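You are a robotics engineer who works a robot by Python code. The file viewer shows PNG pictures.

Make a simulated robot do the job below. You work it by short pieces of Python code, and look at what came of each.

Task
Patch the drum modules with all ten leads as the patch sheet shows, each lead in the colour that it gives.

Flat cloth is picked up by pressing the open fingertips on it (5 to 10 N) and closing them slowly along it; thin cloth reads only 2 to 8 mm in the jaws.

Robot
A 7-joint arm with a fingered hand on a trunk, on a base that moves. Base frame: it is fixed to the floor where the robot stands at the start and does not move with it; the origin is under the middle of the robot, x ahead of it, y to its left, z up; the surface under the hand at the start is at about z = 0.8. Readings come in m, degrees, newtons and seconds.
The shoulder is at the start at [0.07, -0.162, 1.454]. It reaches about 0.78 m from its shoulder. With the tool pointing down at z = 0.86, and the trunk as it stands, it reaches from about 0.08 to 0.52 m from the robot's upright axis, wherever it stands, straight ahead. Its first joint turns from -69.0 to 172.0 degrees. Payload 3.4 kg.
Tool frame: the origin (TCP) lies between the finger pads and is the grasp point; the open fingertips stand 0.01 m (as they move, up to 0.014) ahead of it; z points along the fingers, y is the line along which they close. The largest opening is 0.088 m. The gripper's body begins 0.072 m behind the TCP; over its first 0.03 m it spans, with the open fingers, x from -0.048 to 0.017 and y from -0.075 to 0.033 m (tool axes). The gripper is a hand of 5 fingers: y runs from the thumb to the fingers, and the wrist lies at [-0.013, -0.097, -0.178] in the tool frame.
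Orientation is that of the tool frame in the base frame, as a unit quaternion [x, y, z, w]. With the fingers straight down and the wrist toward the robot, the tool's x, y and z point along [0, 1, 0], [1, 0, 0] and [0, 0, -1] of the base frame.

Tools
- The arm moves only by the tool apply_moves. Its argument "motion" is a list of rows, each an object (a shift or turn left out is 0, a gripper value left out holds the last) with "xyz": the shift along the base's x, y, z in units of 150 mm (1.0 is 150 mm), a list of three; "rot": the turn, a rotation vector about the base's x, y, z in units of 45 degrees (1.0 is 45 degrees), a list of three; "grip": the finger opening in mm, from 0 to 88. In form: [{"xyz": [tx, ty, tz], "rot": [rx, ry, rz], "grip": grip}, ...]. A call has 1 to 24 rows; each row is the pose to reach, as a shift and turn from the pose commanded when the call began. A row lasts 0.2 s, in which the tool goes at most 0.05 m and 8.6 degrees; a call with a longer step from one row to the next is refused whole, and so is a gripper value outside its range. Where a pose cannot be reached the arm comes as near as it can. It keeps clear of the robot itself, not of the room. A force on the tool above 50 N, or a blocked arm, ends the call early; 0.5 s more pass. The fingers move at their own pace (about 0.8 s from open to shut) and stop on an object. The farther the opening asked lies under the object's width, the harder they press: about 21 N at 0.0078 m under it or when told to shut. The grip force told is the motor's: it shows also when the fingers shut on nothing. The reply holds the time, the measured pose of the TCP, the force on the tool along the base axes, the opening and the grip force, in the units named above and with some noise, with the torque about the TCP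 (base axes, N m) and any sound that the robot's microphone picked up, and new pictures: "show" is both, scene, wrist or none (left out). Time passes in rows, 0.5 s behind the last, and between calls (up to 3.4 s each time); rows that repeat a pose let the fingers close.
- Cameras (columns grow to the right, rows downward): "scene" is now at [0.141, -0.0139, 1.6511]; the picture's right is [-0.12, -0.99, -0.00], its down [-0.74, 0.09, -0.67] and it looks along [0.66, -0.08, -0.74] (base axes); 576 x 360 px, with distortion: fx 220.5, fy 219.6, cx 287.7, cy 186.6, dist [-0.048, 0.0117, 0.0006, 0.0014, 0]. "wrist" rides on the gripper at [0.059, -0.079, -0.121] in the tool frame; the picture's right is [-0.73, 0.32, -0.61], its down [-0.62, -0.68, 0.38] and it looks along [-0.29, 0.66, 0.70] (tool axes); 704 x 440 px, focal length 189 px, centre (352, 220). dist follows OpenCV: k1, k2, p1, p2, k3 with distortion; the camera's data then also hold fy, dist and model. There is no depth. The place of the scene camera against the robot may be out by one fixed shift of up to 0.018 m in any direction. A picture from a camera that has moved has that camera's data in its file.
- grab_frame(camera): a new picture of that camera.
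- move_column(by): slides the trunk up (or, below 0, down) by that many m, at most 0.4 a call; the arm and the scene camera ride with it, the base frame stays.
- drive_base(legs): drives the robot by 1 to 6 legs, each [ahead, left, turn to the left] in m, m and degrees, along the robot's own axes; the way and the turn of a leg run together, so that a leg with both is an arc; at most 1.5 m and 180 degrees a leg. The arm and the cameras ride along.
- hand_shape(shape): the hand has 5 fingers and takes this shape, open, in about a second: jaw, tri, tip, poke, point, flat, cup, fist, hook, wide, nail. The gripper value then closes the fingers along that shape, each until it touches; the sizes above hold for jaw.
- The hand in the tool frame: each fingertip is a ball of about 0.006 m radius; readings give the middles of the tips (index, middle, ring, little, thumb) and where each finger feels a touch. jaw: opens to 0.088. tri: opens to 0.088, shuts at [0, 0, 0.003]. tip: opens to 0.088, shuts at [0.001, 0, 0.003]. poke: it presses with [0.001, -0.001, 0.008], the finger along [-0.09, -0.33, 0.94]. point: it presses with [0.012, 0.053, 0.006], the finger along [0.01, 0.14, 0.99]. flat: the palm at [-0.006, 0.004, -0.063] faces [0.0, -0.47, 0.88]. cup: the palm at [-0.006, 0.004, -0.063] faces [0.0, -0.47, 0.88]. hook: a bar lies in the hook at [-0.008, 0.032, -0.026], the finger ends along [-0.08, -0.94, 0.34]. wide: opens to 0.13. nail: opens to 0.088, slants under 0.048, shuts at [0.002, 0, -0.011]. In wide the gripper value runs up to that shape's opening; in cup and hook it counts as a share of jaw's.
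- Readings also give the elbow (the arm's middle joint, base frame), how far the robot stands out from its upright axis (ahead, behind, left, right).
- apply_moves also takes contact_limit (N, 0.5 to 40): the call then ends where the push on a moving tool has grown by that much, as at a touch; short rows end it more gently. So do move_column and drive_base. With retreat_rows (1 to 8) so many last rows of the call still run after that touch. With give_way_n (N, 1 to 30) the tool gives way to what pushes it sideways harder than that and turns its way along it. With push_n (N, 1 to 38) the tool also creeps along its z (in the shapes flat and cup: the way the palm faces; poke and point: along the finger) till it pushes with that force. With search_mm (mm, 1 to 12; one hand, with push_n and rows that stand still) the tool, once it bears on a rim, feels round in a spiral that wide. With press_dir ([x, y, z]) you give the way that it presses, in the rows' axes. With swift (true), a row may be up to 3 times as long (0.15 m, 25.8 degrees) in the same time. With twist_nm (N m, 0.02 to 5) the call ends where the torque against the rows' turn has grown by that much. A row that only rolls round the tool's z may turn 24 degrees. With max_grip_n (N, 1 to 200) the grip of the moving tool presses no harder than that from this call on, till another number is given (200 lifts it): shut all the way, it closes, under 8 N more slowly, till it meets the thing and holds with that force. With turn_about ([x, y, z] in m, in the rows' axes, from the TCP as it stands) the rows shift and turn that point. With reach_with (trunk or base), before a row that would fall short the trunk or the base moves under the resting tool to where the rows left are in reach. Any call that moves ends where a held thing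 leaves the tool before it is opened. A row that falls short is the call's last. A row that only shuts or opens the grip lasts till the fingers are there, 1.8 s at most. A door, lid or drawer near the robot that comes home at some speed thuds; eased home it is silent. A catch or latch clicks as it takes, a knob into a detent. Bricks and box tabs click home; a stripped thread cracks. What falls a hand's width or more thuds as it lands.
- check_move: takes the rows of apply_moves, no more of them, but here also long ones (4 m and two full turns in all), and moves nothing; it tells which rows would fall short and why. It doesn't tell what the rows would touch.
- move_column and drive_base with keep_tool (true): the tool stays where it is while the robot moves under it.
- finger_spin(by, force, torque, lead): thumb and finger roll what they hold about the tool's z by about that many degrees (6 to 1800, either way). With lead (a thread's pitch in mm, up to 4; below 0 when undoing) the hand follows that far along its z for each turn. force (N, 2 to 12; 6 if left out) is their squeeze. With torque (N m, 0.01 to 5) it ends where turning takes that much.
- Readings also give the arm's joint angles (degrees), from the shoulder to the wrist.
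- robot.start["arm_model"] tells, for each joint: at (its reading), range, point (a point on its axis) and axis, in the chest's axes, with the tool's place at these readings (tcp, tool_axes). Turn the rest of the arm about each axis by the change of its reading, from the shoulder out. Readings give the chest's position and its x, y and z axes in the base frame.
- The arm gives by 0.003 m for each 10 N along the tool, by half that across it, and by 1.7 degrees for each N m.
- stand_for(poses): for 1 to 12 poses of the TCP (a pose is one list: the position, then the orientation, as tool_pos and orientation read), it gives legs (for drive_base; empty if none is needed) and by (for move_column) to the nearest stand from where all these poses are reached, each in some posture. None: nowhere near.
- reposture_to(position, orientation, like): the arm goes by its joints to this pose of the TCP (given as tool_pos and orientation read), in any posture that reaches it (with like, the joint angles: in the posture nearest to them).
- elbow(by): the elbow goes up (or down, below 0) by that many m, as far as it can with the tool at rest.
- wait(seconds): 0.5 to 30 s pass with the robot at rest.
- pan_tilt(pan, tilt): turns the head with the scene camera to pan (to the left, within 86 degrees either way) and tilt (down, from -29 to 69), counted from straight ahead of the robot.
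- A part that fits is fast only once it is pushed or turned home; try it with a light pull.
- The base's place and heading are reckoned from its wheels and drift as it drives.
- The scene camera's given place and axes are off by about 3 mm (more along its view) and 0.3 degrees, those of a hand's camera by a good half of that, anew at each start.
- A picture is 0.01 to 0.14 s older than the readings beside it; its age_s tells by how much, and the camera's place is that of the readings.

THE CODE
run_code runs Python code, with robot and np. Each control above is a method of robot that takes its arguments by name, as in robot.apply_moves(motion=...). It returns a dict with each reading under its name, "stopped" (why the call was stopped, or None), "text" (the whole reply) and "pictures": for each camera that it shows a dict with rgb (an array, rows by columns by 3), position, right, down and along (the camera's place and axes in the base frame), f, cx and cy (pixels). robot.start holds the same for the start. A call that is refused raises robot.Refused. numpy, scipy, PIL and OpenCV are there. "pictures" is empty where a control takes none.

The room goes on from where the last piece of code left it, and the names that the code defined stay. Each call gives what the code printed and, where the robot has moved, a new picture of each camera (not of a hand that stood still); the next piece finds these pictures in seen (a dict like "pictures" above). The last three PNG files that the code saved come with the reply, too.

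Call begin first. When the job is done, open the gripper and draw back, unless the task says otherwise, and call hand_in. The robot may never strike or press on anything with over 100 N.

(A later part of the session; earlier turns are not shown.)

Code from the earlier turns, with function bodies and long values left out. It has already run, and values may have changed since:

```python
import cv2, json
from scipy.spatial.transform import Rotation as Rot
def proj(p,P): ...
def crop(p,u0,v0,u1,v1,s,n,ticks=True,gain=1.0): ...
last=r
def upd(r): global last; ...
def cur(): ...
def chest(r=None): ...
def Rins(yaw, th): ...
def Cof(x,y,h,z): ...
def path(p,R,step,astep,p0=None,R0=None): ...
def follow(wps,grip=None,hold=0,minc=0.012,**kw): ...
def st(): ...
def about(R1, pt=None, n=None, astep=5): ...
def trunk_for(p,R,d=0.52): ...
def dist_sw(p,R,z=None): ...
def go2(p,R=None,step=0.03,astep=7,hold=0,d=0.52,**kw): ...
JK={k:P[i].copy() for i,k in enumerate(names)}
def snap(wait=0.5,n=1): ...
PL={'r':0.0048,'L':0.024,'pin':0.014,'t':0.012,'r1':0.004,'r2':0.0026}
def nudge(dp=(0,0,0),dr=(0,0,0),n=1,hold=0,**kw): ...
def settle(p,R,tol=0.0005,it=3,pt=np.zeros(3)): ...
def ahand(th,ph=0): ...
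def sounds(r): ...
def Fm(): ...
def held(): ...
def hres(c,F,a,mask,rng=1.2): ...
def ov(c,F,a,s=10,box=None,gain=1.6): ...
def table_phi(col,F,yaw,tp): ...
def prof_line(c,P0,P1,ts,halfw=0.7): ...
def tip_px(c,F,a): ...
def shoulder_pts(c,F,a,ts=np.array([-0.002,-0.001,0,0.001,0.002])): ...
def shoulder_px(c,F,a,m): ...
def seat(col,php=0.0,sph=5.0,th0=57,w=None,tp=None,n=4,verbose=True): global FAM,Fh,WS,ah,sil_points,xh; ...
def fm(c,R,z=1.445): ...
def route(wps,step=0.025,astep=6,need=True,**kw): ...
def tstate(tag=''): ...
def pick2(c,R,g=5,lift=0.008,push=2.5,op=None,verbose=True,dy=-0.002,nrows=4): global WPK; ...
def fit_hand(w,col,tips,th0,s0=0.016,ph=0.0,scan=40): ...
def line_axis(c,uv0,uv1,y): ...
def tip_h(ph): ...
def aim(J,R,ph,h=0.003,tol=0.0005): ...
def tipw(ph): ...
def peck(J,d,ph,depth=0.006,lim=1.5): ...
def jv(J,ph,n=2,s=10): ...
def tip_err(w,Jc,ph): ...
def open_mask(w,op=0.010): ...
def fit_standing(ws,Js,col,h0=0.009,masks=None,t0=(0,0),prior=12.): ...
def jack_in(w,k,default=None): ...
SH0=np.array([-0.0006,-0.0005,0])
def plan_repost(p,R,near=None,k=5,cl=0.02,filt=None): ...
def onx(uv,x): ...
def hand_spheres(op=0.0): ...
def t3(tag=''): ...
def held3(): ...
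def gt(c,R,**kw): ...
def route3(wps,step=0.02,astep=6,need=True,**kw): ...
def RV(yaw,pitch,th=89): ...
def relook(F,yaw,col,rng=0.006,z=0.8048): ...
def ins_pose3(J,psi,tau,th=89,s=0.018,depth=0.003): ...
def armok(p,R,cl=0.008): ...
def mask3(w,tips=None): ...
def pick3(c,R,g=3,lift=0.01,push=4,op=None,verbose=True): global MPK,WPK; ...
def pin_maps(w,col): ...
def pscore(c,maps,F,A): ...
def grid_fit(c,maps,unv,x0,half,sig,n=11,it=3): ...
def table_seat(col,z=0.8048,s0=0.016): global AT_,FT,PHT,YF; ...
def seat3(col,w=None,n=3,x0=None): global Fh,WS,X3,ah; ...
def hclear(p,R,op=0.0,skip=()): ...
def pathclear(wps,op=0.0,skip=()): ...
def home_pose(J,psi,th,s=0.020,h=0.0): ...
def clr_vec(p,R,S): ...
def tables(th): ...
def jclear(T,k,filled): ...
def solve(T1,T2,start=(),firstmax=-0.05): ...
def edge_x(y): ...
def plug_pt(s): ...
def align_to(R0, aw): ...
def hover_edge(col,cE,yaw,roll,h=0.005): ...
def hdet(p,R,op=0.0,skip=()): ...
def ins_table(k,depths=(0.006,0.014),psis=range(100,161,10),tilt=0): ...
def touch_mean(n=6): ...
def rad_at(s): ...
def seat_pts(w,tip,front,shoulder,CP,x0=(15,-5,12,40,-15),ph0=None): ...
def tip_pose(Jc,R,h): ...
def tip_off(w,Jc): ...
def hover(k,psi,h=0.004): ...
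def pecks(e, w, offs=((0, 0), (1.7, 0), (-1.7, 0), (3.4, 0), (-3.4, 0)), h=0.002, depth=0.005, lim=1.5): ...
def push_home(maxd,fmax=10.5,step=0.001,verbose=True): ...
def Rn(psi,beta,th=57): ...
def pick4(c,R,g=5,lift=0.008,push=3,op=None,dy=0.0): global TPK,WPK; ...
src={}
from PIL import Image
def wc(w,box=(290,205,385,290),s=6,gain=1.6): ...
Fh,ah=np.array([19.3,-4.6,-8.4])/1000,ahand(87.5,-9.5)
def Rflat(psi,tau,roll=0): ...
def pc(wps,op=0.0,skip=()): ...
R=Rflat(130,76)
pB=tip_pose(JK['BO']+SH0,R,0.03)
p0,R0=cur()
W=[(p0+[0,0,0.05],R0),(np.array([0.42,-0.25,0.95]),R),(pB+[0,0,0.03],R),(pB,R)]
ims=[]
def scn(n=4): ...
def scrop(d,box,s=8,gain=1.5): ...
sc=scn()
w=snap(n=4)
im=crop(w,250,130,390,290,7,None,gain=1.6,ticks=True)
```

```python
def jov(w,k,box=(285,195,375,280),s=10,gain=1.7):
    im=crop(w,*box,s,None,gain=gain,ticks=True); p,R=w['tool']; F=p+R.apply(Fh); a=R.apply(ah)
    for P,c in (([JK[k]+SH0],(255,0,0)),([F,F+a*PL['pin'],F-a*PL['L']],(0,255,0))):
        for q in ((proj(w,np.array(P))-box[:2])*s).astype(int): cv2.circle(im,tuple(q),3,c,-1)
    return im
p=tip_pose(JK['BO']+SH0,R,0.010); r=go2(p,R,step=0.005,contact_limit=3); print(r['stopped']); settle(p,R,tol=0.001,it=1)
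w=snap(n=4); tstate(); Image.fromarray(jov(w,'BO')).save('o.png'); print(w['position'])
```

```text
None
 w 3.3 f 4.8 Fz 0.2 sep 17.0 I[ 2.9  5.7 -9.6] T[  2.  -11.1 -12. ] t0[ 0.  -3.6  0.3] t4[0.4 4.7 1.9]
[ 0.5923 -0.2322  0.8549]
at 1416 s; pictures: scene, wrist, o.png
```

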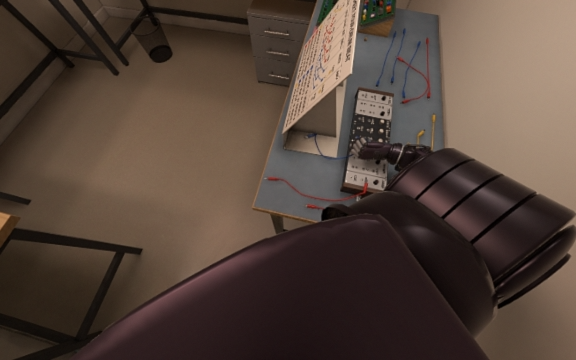

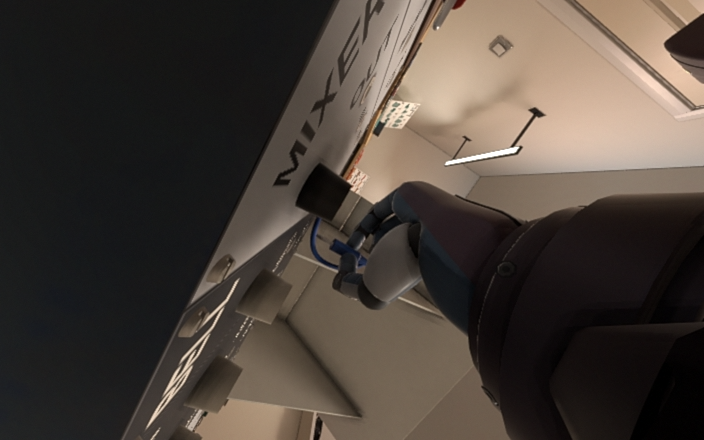

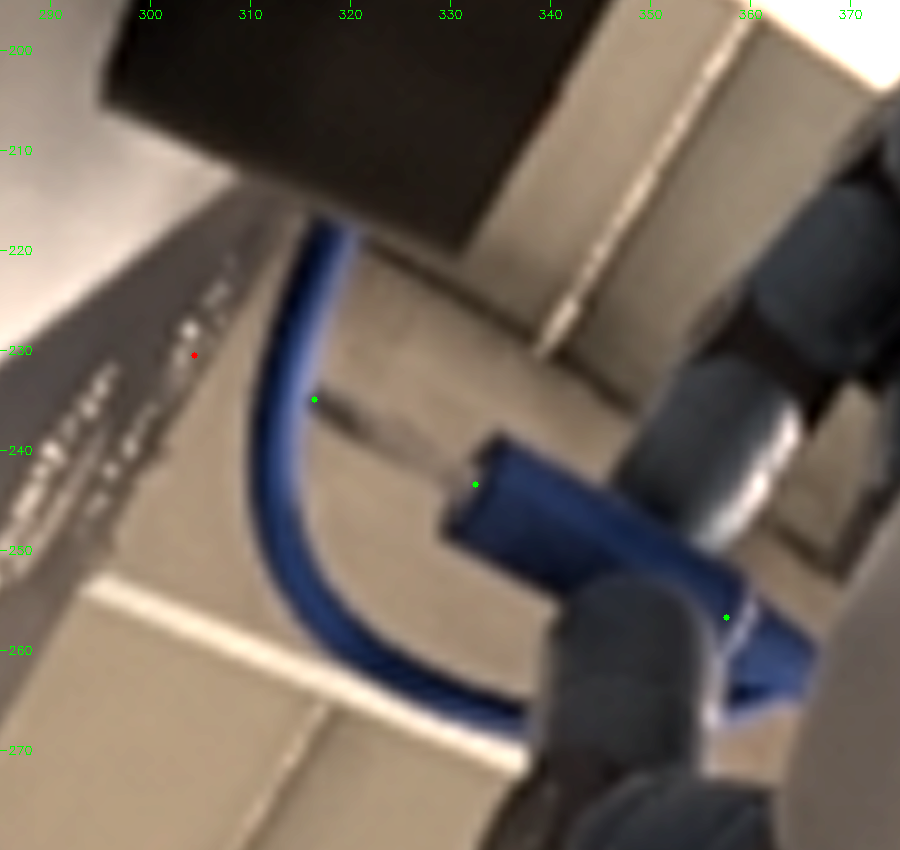

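```python
def peck2(k,R,offs=((0,0),(1.7,0),(-1.7,0),(3.4,0),(-3.4,0)),h=0.002,depth=0.004,lim=1.5,J=None):
    J=JK[k]+SH0 if J is None else J
    u=J-(cur()[0]+R.apply([0.0609,-0.0808,-0.1224])); u[2]=0; u/=np.linalg.norm(u); v=np.cross([0,0,1.],u)
    for o in offs:
        p=tip_pose(J+(u*o[0]+v*o[1])/1000,R,h); go2(p,R,step=0.004); settle(p,R,tol=0.0006,it=2); z0=np.mean([upd(robot.wait(seconds=0.5))['tool_pos'][2] for i in range(2)])
        r=nudge([0,0,-(h+depth)],n=6,contact_limit=lim); s_=r['stopped']; nudge(hold=2)
        dp=p[2]-cur()[0][2]-h; print('  peck',o,'depth %.1f'%(dp*1000),'F',Fm(),'stopped' if s_ else 'free')
        if dp>0.002 or not held(): return dp,o
        nudge([0,0,p[2]-cur()[0][2]],n=2,hold=1)
    return None,None
print(peck2('BO',R,offs=((0,0),)))
w=snap(n=4); tstate(); Image.fromarray(jov(w,'BO')).save('o.png')
```

```text
peck (0, 0) depth 0.3 F [ 0.42  0.12 -0.02] stopped
(None, None)
 w 3.5 f 5.3 Fz 0.0 sep 17.0 I[ 2.9  5.7 -9.6] T[  2.  -11.1 -12. ] t0[-0.7 -3.5  1. ] t4[-0.2  4.   2.2]
at 1423 s; pictures: scene, wrist, o.png
```

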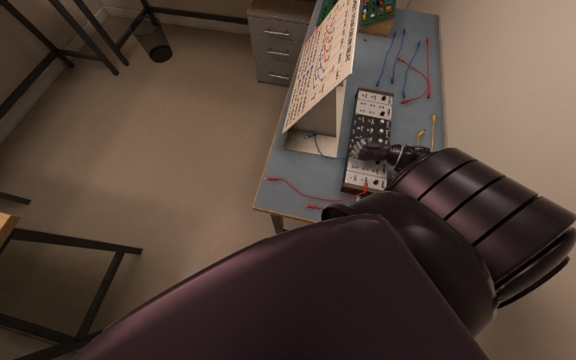

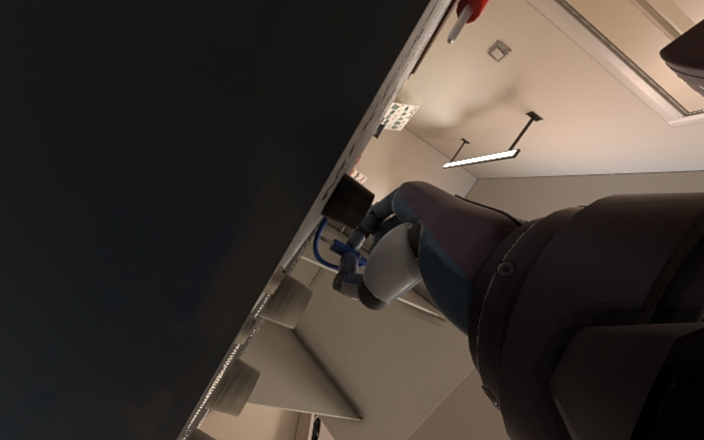

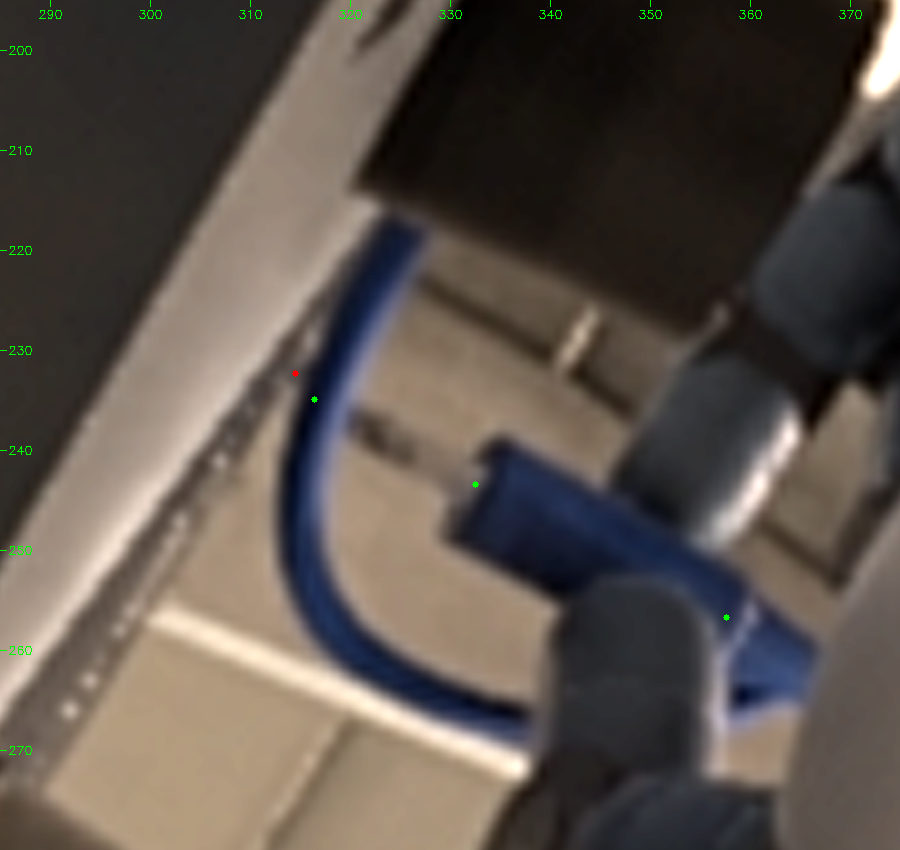

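```python
def tipnow(n=1):
    P=[]
    for i in range(n):
        if i: upd(robot.wait(seconds=0.5))
        p,R_=cur(); P.append(p+R_.apply(Fh+ah*PL['pin']))
    return np.mean(P,0)
def peck2(k,R,offs=((0,0),(1.7,0),(-1.7,0),(3.4,0),(-3.4,0)),h=0.002,depth=0.004,lim=1.5,J=None):
    J=JK[k]+SH0 if J is None else J; tp=Fh+ah*PL['pin']
    u=J-(cur()[0]+R.apply([0.0609,-0.0808,-0.1224])); u[2]=0; u/=np.linalg.norm(u); v=np.cross([0,0,1.],u)
    for o in offs:
        T=J+(u*o[0]+v*o[1])/1000+[0,0,h]
        for i in range(3):
            e=T-tipnow(2)
            if np.linalg.norm(e)<0.0005 and i: break
            nudge(e,hold=2)
        r=nudge([0,0,-(h+depth)],n=6,contact_limit=lim); s_=r['stopped']; nudge(hold=2)
        e=tipnow(2)-J; dp=-e[2]; print('  peck',o,'at u %.1f v %.1f depth %.1f'%(e@u*1000,e@v*1000,dp*1000),'F',np.round(Fm(),1),'stopped' if s_ else 'free')
        if dp>0.002 or not held(): return dp,o
        nudge([0,0,h+dp],n=2,hold=1)
    return None,None
print(np.round((tipnow(3)-JK['BO']-SH0)*1000,1))
print(peck2('BO',R,offs=((0,0),(1.7,0),(-1.7,0))))
w=snap(n=4); tstate(); Image.fromarray(jov(w,'BO')).save('o.png')
```

```text
[1.6 0.4 2.2]
  peck (0, 0) at u -1.0 v 1.0 depth 1.4 F [-0.2 -0.3  0. ] stopped
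  peck (1.7, 0) at u 1.0 v 0.4 depth 0.4 F [-0.  -0.   0.3] stopped
  peck (-1.7, 0) at u -2.0 v 1.1 depth -0.3 F [ 0.2 -0.4  0.5] stopped
(None, None)
 w 3.4 f 4.5 Fz 0.3 sep 17.0 I[ 2.9  5.7 -9.6] T[  2.  -11.1 -12. ] t0[-1.3 -4.   1.1] t4[1.  4.4 2.5]
at 1446 s; pictures: scene, wrist, o.png
```

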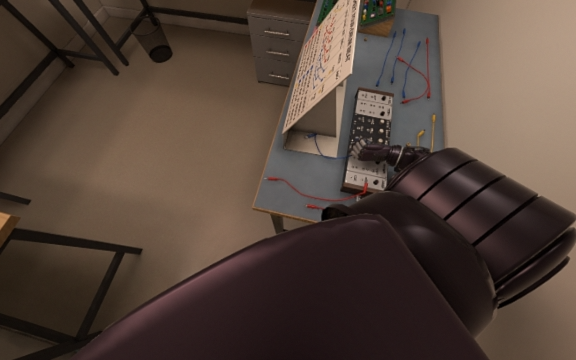

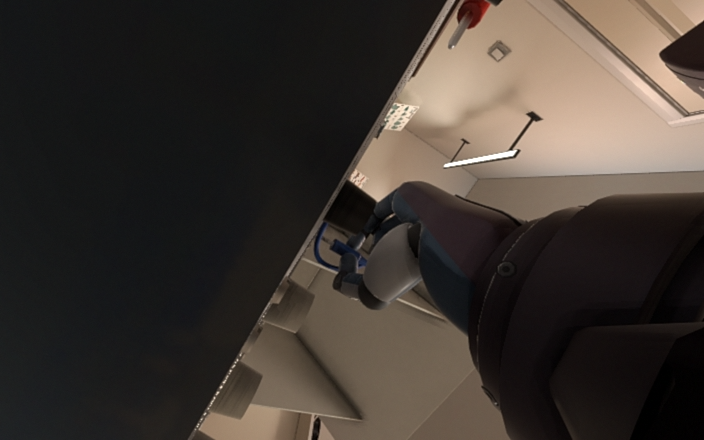

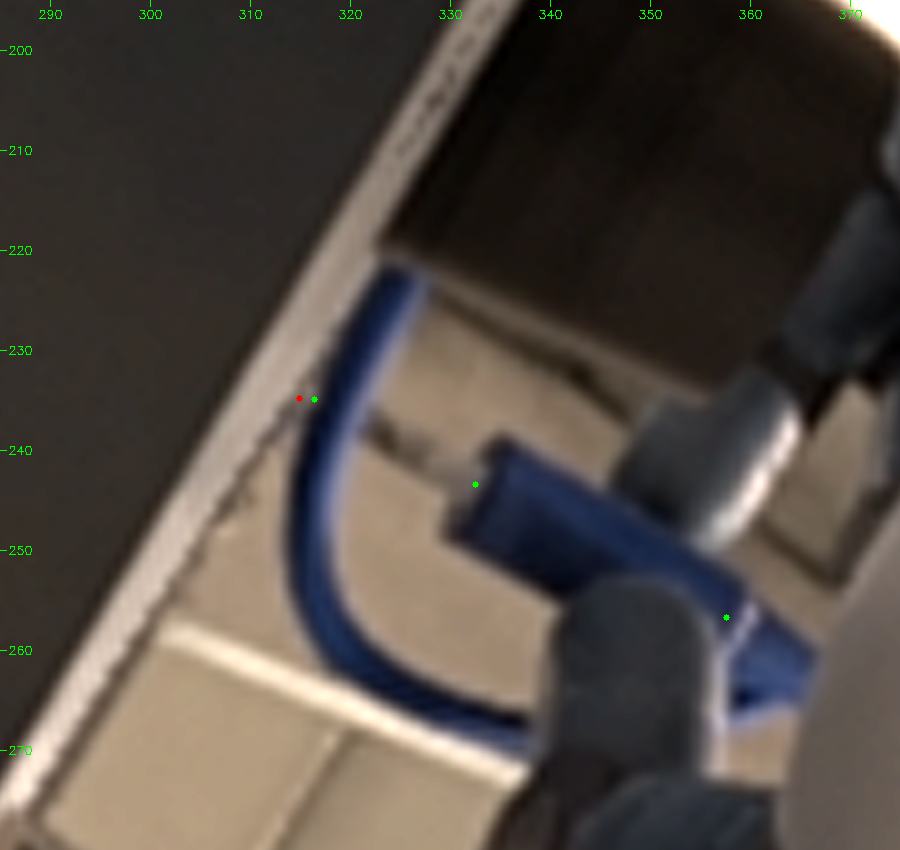

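```python
J=JK['BO']+SH0
u=J-(cur()[0]+R.apply([0.0609,-0.0808,-0.1224])); u[2]=0; u/=np.linalg.norm(u); v=np.cross([0,0,1.],u)
def tip_to(T,it=3):
    for i in range(it):
        e=T-tipnow(3)
        if np.linalg.norm(e)<0.0005: break
        nudge(e,hold=2)
def probe(o,fmax=2.5,step=0.0007,n=10,h=0.001):
    tip_to(J+(u*o[0]+v*o[1])/1000+[0,0,h])
    for i in range(n):
        nudge([0,0,-step],hold=5); f=Fm(); e=(tipnow()-J)*1000
        print('   u %.1f v %.1f d %.1f | Fu %.1f Fv %.1f Fz %.1f w %.1f'%(e@u,e@v,-e[2],f@u,f@v,f[2],last['grip_width']*1000))
        if f[2]>fmax or not held(): break
print(u,v); probe((-0.6,0.6))
w=snap(n=4); tstate(); Image.fromarray(jov(w,'BO')).save('o.png')
```

```text
[-0.9504  0.3111  0.    ] [-0.3111 -0.9504  0.    ]
   u -1.4 v 1.1 d -1.9 | Fu 0.0 Fv -0.2 Fz -0.0 w 3.4
   u -1.4 v 1.1 d -1.9 | Fu 0.1 Fv 0.0 Fz 0.3 w 3.4
   u -0.4 v 2.1 d 0.6 | Fu 0.0 Fv -0.3 Fz 1.0 w 3.4
   u -0.4 v 2.1 d 0.6 | Fu 0.2 Fv -0.1 Fz 0.8 w 3.4
   u -1.0 v 0.9 d 1.1 | Fu 0.4 Fv 0.2 Fz 1.3 w 3.4
   u -0.5 v 0.3 d 2.1 | Fu 0.6 Fv 0.1 Fz 2.9 w 3.4
 w 3.4 f 4.8 Fz 3.0 sep 16.6 I[ 2.9  5.7 -9.6] T[  0.9 -10.6 -12.3] t0[-0.2 -3.4  2.1] t4[0.9 3.6 3.3]
at 1459 s; pictures: scene, wrist, o.png
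```

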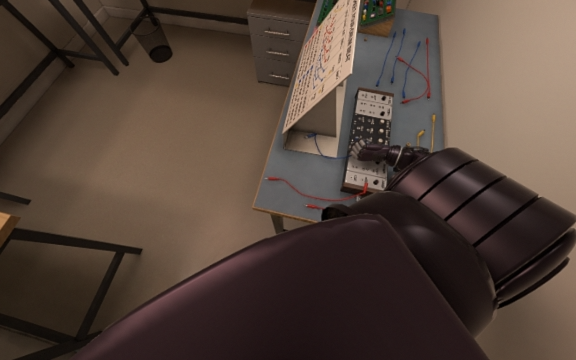

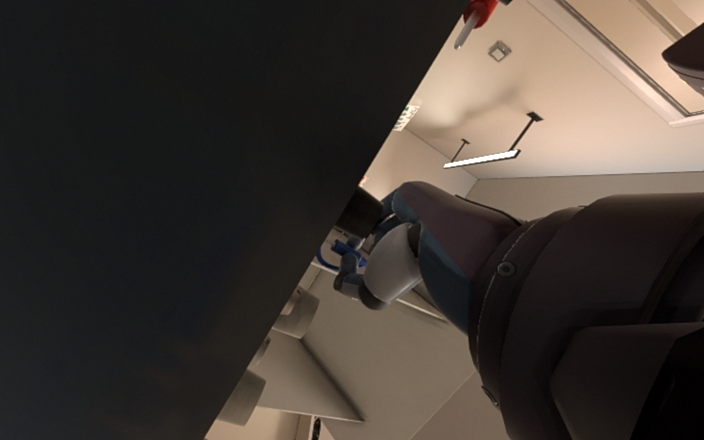

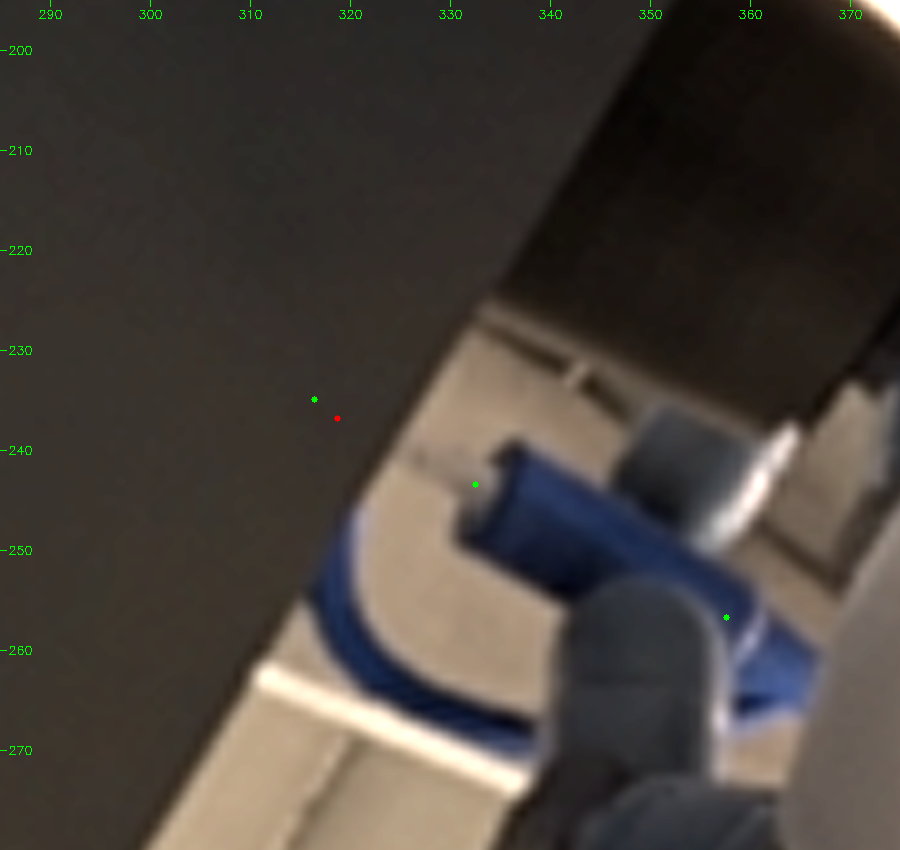

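```python
def peck3(o,h=0.002,d=0.0015):
    e=tipnow()-J
    if e[2]<0.001: nudge([0,0,h-e[2]],n=2,hold=2)
    tip_to(J+(u*o[0]+v*o[1])/1000+[0,0,h],it=2); e0=tipnow(2)-J
    nudge([0,0,-(e0[2]+d)],n=4,hold=5); f=Fm(); e=(tipnow()-J)*1000
    print('  ',o,'u %.1f v %.1f d %.1f | Fu %.1f Fv %.1f Fz %.1f w %.1f'%(e@u,e@v,-e[2],f@u,f@v,f[2],last['grip_width']*1000))
    return f[2]<0.6 and -e[2]>0.8
for o in [(0.5,-1.2),(2.8,0),(-3.2,-0.5),(-1.5,-1.7),(2.5,-2),(5,0)]:
    if peck3(o) or not held(): break
w=snap(n=4); tstate(); Image.fromarray(jov(w,'BO')).save('o.png')
```

```text
(0.5, -1.2) u -0.1 v -2.4 d 1.1 | Fu 0.3 Fv 0.3 Fz 3.1 w 3.4
   (2.8, 0) u 3.0 v 0.6 d 0.6 | Fu 0.1 Fv 0.1 Fz 0.5 w 3.4
   (-3.2, -0.5) u -3.6 v -0.6 d 1.9 | Fu -0.0 Fv 0.1 Fz 0.1 w 3.4
 w 3.4 f 4.9 Fz -0.2 sep 16.9 I[ 2.9  5.7 -9.6] T[  1.4 -11.  -12. ] t0[ 0.4 -3.2  0.5] t4[1.1 4.9 3.2]
at 1479 s; pictures: scene, wrist, o.png
```

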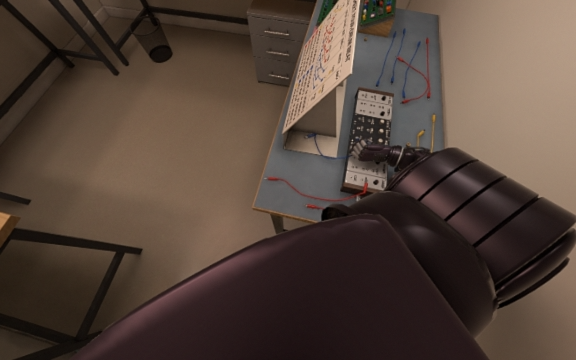

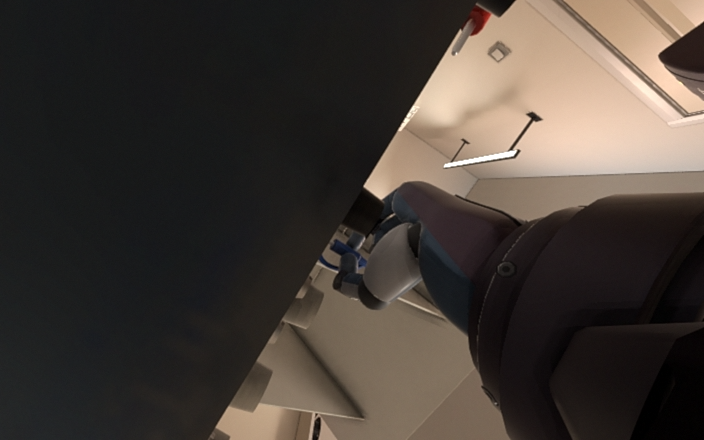

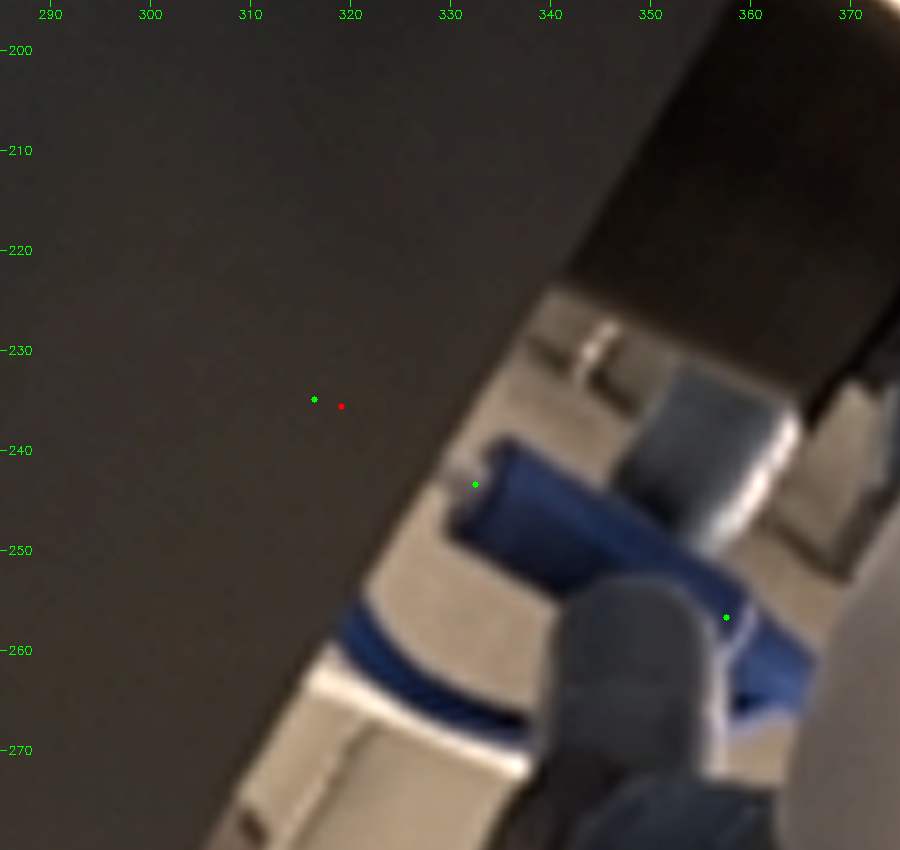

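```python
def down(n=8,step=0.001,fmax=4,lat=(0,0,0),k=0.0006,dmax=15):
    sn=False
    for i in range(n):
        f=Fm(); r=nudge(np.r_[np.clip(f[:2]*k,-0.001,0.001),-step]+lat,hold=4); f=Fm(); e=(tipnow()-J)*1000; sd=[l for l in sounds(r) if 'heard' in l]
        print('   u %.1f v %.1f d %.1f | Fu %.1f Fv %.1f Fz %.1f w %.1f g %.1f'%(e@u,e@v,-e[2],f@u,f@v,f[2],last['grip_width']*1000,last['grasp_force']),sd or '')
        if f[2]>fmax or not held() or -e[2]>dmax: break
down(n=6,fmax=3.5)
w=snap(n=4); tstate(); Image.fromarray(jov(w,'BO')).save('o.png'); print({k:round(v*1000) for k,v in hdet(*cur()).items()})
```

```text
u -3.6 v -0.9 d 2.3 | Fu -0.2 Fv -0.2 Fz 0.4 w 3.4 g 4.9 
   u -5.4 v -1.8 d 3.0 | Fu 0.5 Fv 0.2 Fz 2.4 w 3.4 g 4.8 
   u -3.8 v -1.2 d 4.2 | Fu 0.3 Fv 0.2 Fz 3.9 w 3.4 g 4.8 
 w 3.4 f 4.9 Fz 4.3 sep 16.7 I[ 2.9  5.7 -9.6] T[  1.5 -10.6 -13. ] t0[-1.3 -3.9  1.5] t4[0.7 3.7 3.7]
{'knob': 10, 'case': 14, 'sheet': 82, 'wall': 112, 'tips': 19, 'table': 21}
at 1483 s; pictures: scene, wrist, o.png
```

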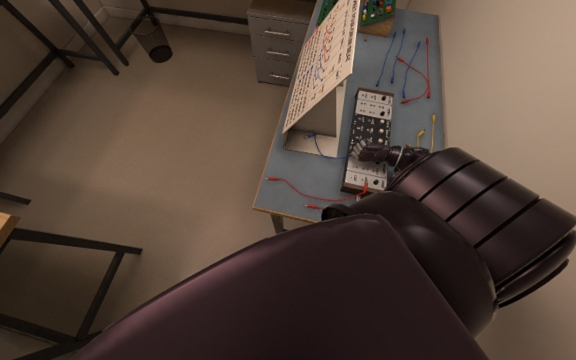

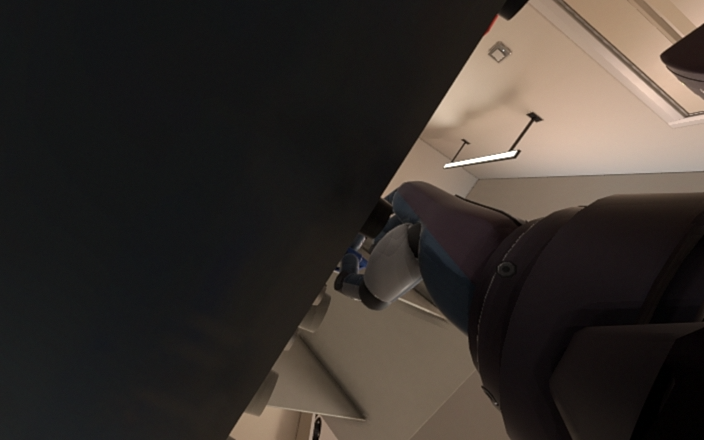

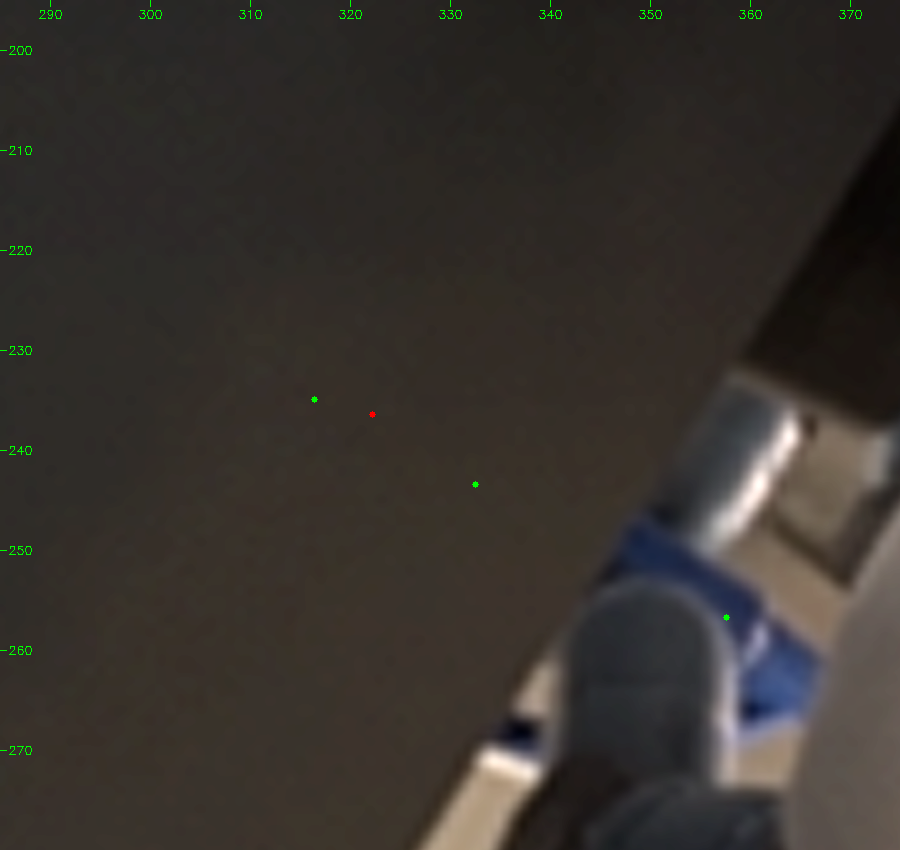

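```python
PAX=np.array([0.0025,-0.002,-0.0087])
def poff():
    p,R_=cur(); e=p+R_.apply(PAX)-J; return e
e=poff(); print('pinch off',np.round(e*1000,1),'u %.1f v %.1f'%(e@u*1000,e@v*1000))
nudge([0,0,0.0013],hold=4); print(np.round(Fm(),1))
for i in range(4):
    e=poff(); d=-e[:2]; n=np.linalg.norm(d)
    if n<0.0008: break
    nudge(np.r_[d/n*min(n,0.0015),0],hold=4); f=Fm(); e=poff()*1000
    print('   pinch u %.1f v %.1f h %.1f | Fu %.1f Fv %.1f Fz %.1f w %.1f'%(e@u,e@v,e[2],f@u,f@v,f[2],last['grip_width']*1000))
w=snap(n=4); tstate(); Image.fromarray(jov(w,'BO')).save('o.png')
```

```text
pinch off [-3.8  1.8 25.7] u 4.2 v -0.5
[0.4 0.1 1.6]
   pinch u 3.1 v -0.9 h 26.3 | Fu 0.2 Fv 0.3 Fz 2.0 w 3.4
   pinch u 3.0 v 0.2 h 25.3 | Fu 0.1 Fv 0.4 Fz 1.8 w 3.4
   pinch u 1.0 v -1.2 h 26.1 | Fu 0.7 Fv -0.1 Fz 1.7 w 3.4
   pinch u -0.5 v 0.9 h 25.6 | Fu 0.4 Fv -0.2 Fz 0.4 w 3.4
 w 3.4 f 5.0 Fz -0.1 sep 16.7 I[ 2.9  5.7 -9.6] T[  1.4 -10.8 -11.7] t0[ 0.1 -3.7  1.4] t4[0.3 3.1 2.8]
at 1489 s; pictures: scene, wrist, o.png
```

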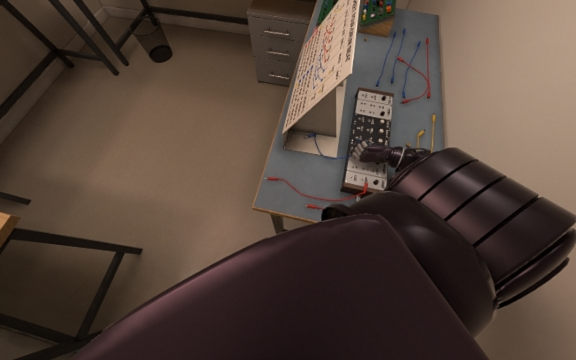

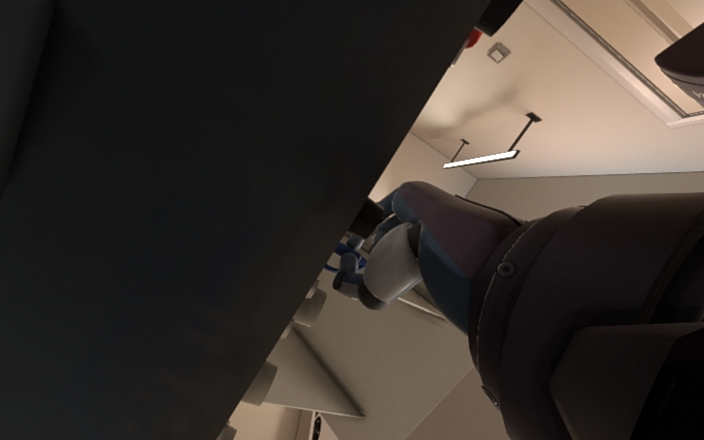

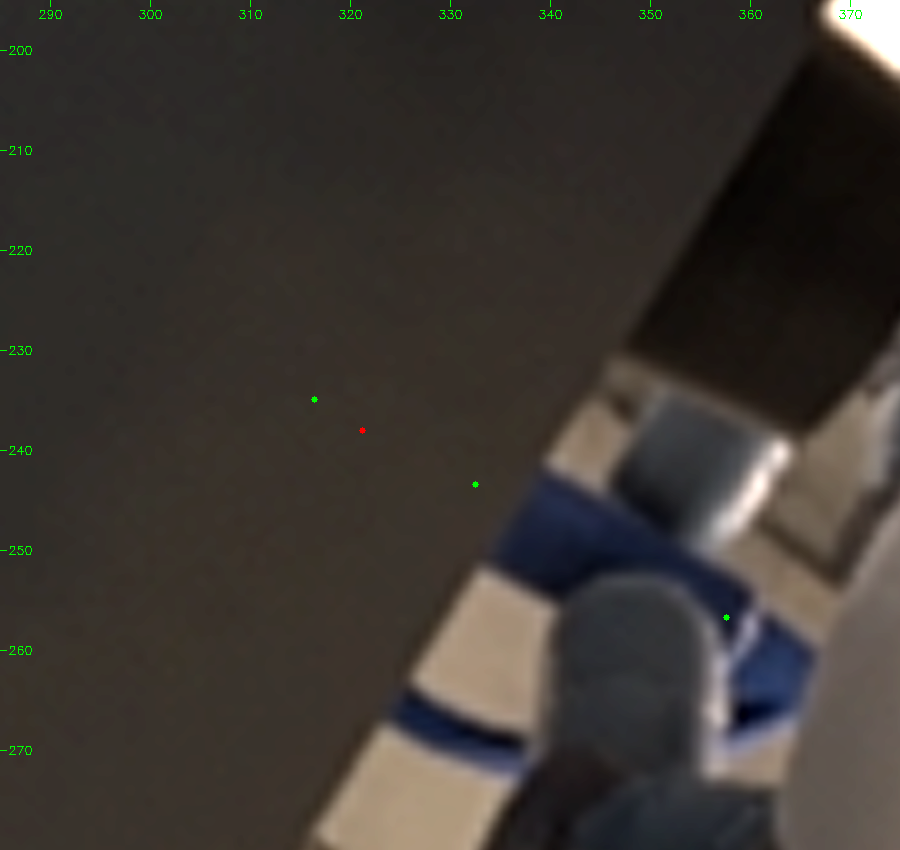

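```python
def down(n=8,step=0.001,fmax=4,k=0.0006,hmin=15,kp=0.3):
    for i in range(n):
        f=Fm(); e=poff(); r=nudge(np.r_[np.clip(f[:2]*k-kp*e[:2],-0.001,0.001),-step],hold=4); f=Fm(); e=poff()*1000; sd=[l for l in sounds(r) if 'heard' in l]
        print('   pinch u %.1f v %.1f h %.1f | Fu %.1f Fv %.1f Fz %.1f w %.1f g %.1f'%(e@u,e@v,e[2],f@u,f@v,f[2],last['grip_width']*1000,last['grasp_force']),sd or '')
        if f[2]>fmax or not held() or e[2]<hmin: break
down(n=7,fmax=3.8)
w=snap(n=4); tstate(); Image.fromarray(jov(w,'BO')).save('o.png'); print({k:round(v*1000) for k,v in hdet(*cur()).items()})
```

```text
pinch u -0.7 v 0.3 h 24.9 | Fu 0.6 Fv -0.1 Fz 2.0 w 3.4 g 4.8 
   pinch u 0.1 v 0.1 h 25.3 | Fu 0.7 Fv 0.2 Fz 2.9 w 3.4 g 4.6 
   pinch u -0.0 v 1.1 h 23.8 | Fu 0.0 Fv 0.2 Fz 3.4 w 3.4 g 5.2 
   pinch u -0.7 v 0.3 h 22.6 | Fu 0.4 Fv 0.1 Fz 2.7 w 3.4 g 5.4 
   pinch u 1.4 v -0.3 h 21.5 | Fu -0.7 Fv 0.5 Fz 2.8 w 3.5 g 5.3 
   pinch u 0.9 v 0.0 h 20.4 | Fu -0.3 Fv 0.1 Fz 4.4 w 3.5 g 5.1 
 w 3.5 f 4.6 Fz 4.2 sep 17.2 I[ 2.9  5.7 -9.6] T[  1.1 -11.3 -11.8] t0[-0.3 -4.8  2.7] t4[0.5 4.  3.3]
{'knob': 4, 'case': 13, 'sheet': 86, 'wall': 109, 'tips': 14, 'table': 16}
at 1496 s; pictures: scene, wrist, o.png
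```

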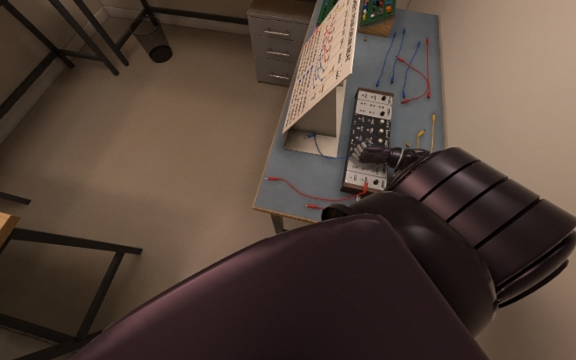

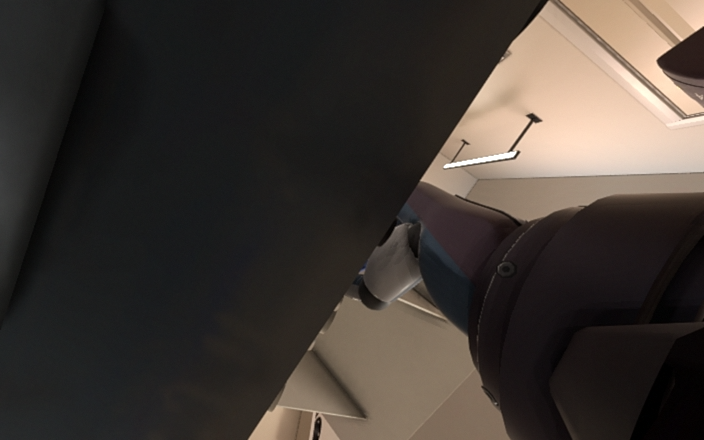

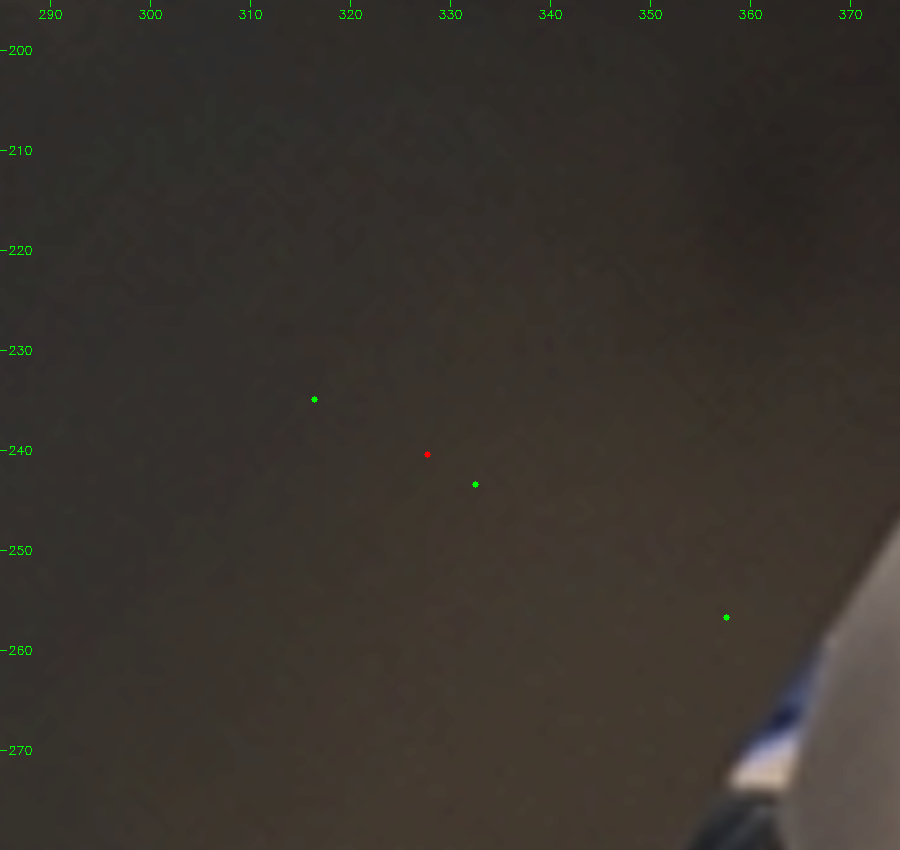

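```python
nudge([0,0,0.0015],hold=3); print(np.round(Fm(),1))
R=Rflat(130,62); follow(about(R,PAX,astep=3),hold=3); tstate('tilted'); print(np.round(Fm(),1),np.round(poff()*1000,1))
upd(robot.apply_moves(motion=[{'grip':0}]*4,max_grip_n=16)); tstate('grip')
w=snap(n=3); ims=[jov(w,'BO',s=6)]
down(n=9,fmax=9.5,hmin=10,kp=0.1)
w=snap(n=3); tstate(); ims.append(jov(w,'BO',s=6)); Image.fromarray(np.hstack(ims)).save('o.png'); print({k:round(v*1000) for k,v in hdet(*cur()).items()})
```

```text
[-0.1 -0.2  1.5]
tilted w 3.4 f 5.3 Fz 1.4 sep 16.2 I[ 2.9  5.7 -9.6] T[  1.6 -10.3 -11.9] t0[-1.5 -4.7  0.8] t4[0.3 3.3 3.6]
[1.  0.8 1.4] [-0.1 -1.1 21.7]
grip w 2.6 f 15.9 Fz 1.2 sep 16.2 I[ 2.9  5.7 -9.6] T[  1.6 -10.3 -11.9] t0[-1.2 -3.6  4. ] t4[1.3 3.4 4.9]
   pinch u -1.1 v 0.2 h 20.7 | Fu 0.3 Fv 0.6 Fz 1.7 w 1.0 g 12.7 
   pinch u -1.1 v -0.3 h 20.6 | Fu -0.8 Fv 1.6 Fz 3.9 w 0.8 g 16.0 
   pinch u -0.7 v 0.2 h 20.3 | Fu -1.2 Fv 0.2 Fz 5.6 w 0.8 g 15.8 
   pinch u -0.8 v -0.3 h 20.8 | Fu 0.2 Fv 0.5 Fz 6.8 w 0.8 g 15.7 
   pinch u -0.0 v 0.4 h 19.8 | Fu -0.0 Fv 0.1 Fz 6.8 w 0.9 g 16.2 
   pinch u -0.3 v 0.6 h 19.8 | Fu 0.6 Fv -0.5 Fz 6.9 w 0.8 g 16.1 
   pinch u -0.0 v 0.5 h 19.4 | Fu -1.1 Fv -0.7 Fz 8.6 w 0.8 g 16.2 
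   pinch u -2.3 v 1.1 h 18.0 | Fu -0.5 Fv -0.1 Fz 9.8 w 0.8 g 16.0 
 w 0.8 f 15.9 Fz 9.5 sep 16.4 I[  3.    6.2 -10. ] T[ -0.2  -9.8 -11.7] t0[-1.  -3.1  3. ] t4[1.3 3.5 4.2]
{'knob': 16, 'case': 12, 'sheet': 89, 'wall': 119, 'tips': 12, 'table': 46}
at 1509 s; pictures: scene, wrist, o.png
```

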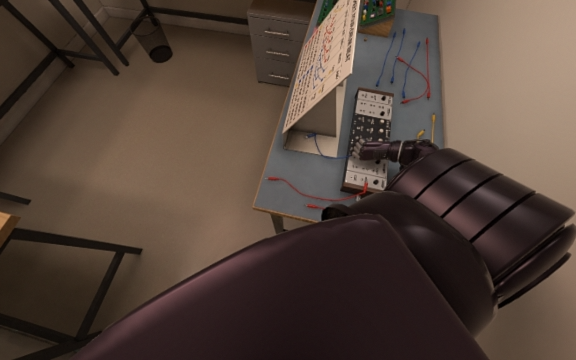

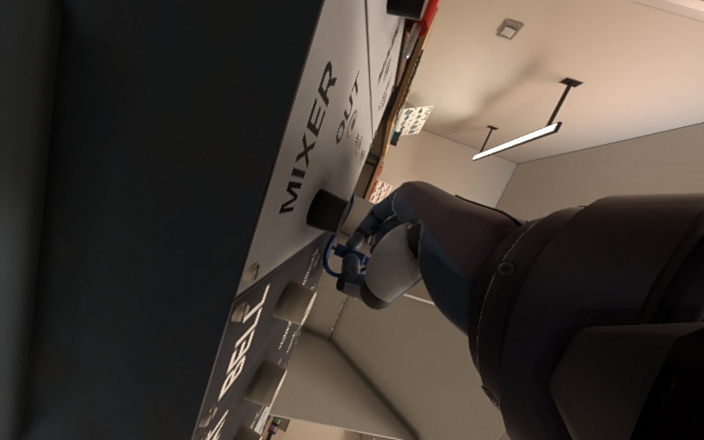

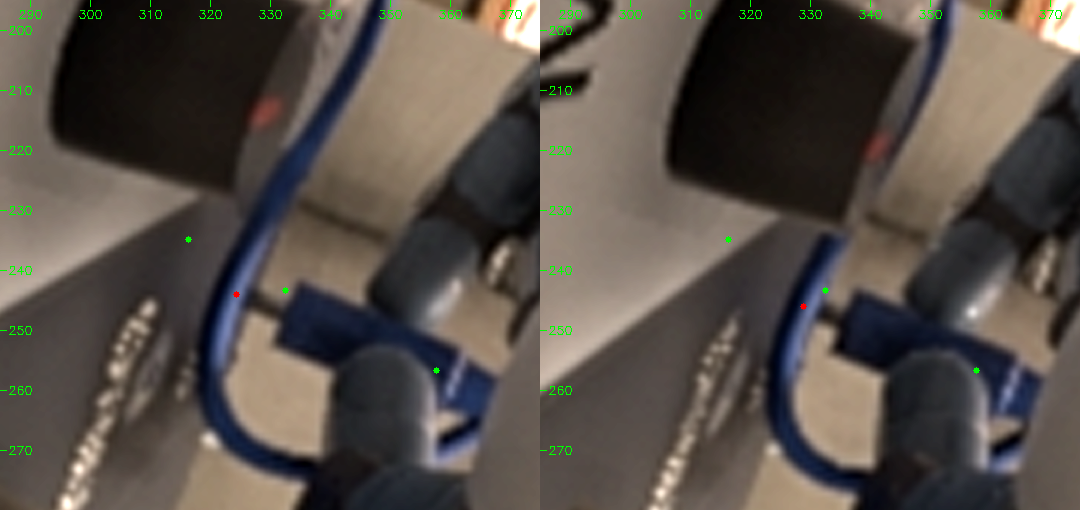

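```python
down(n=4,fmax=12,hmin=10,kp=0.0)
w=snap(n=3); tstate(); Image.fromarray(jov(w,'BO',box=(300,215,380,285),s=12)).save('o.png'); print(last['text'][-900:])
```

```text
pinch u -1.8 v 0.7 h 17.3 | Fu -0.5 Fv 0.5 Fz 9.6 w 0.8 g 16.1 
   pinch u -2.7 v 0.2 h 16.2 | Fu -0.2 Fv 0.6 Fz 10.7 w 0.8 g 15.8 
   pinch u -1.6 v 0.6 h 11.9 | Fu -0.4 Fv 0.8 Fz 8.2 w 0.8 g 16.1 ['heard: snap']
   pinch u -2.2 v 0.8 h 13.1 | Fu 0.6 Fv -0.3 Fz 7.3 w 0.8 g 16.2 
 w 0.8 f 16.9 Fz 7.1 sep 16.4 I[  3.    6.2 -10. ] T[ -0.2  -9.8 -11.7] t0[-1.5 -3.6  2.4] t4[1.8 3.7 4.6]
clock: 1514.1
tool_pos: [0.455, -0.1836, 0.8566]
orientation: [0.776, -0.363, -0.467, -0.218]
force: [-1.0, 1.2, 6.8]
mean force: [-0.15, 0.63, 7.1]
wrist_torque: [-0.01, 0.0, 0.0]
grip_width: 0.0008
grasp_force: 16.9
shape: nail
fingertips: [[0.003, 0.0062, -0.01], [-0.007, -0.0024, -0.0485], [-0.021, -0.0046, -0.0546], [-0.0307, -0.0031, -0.0587], [-0.0002, -0.0098, -0.0117]]
touch: [[0.0015, 0.0026, -0.0076], -, -, -, [0.0016, -0.0061, -0.0071]]
joint angles: [-23.4, 47.5, 4.8, 61.8, -34.1, 58.2, -12.3]
elbow: [0.6496, -0.4381, 1.1178]
trunk travel left (down, up): [-0.805, 0.135]
robot x, y, heading: [0.3816, -0.7229, 133.9]
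stands out: [0.335, 0.261, 0.261, 0.569]
chest position: [0.3808, -0.7214, 1.3176]
chest axes: [[-0.6936, 0.7203, 0.0009], [-0.7203, -0.6936, 0.0017], [0.0019, 0.0005, 1.0]]
head pan, tilt: [-30.0, 68.7]
at 1514 s; pictures: scene, wrist, o.png
```

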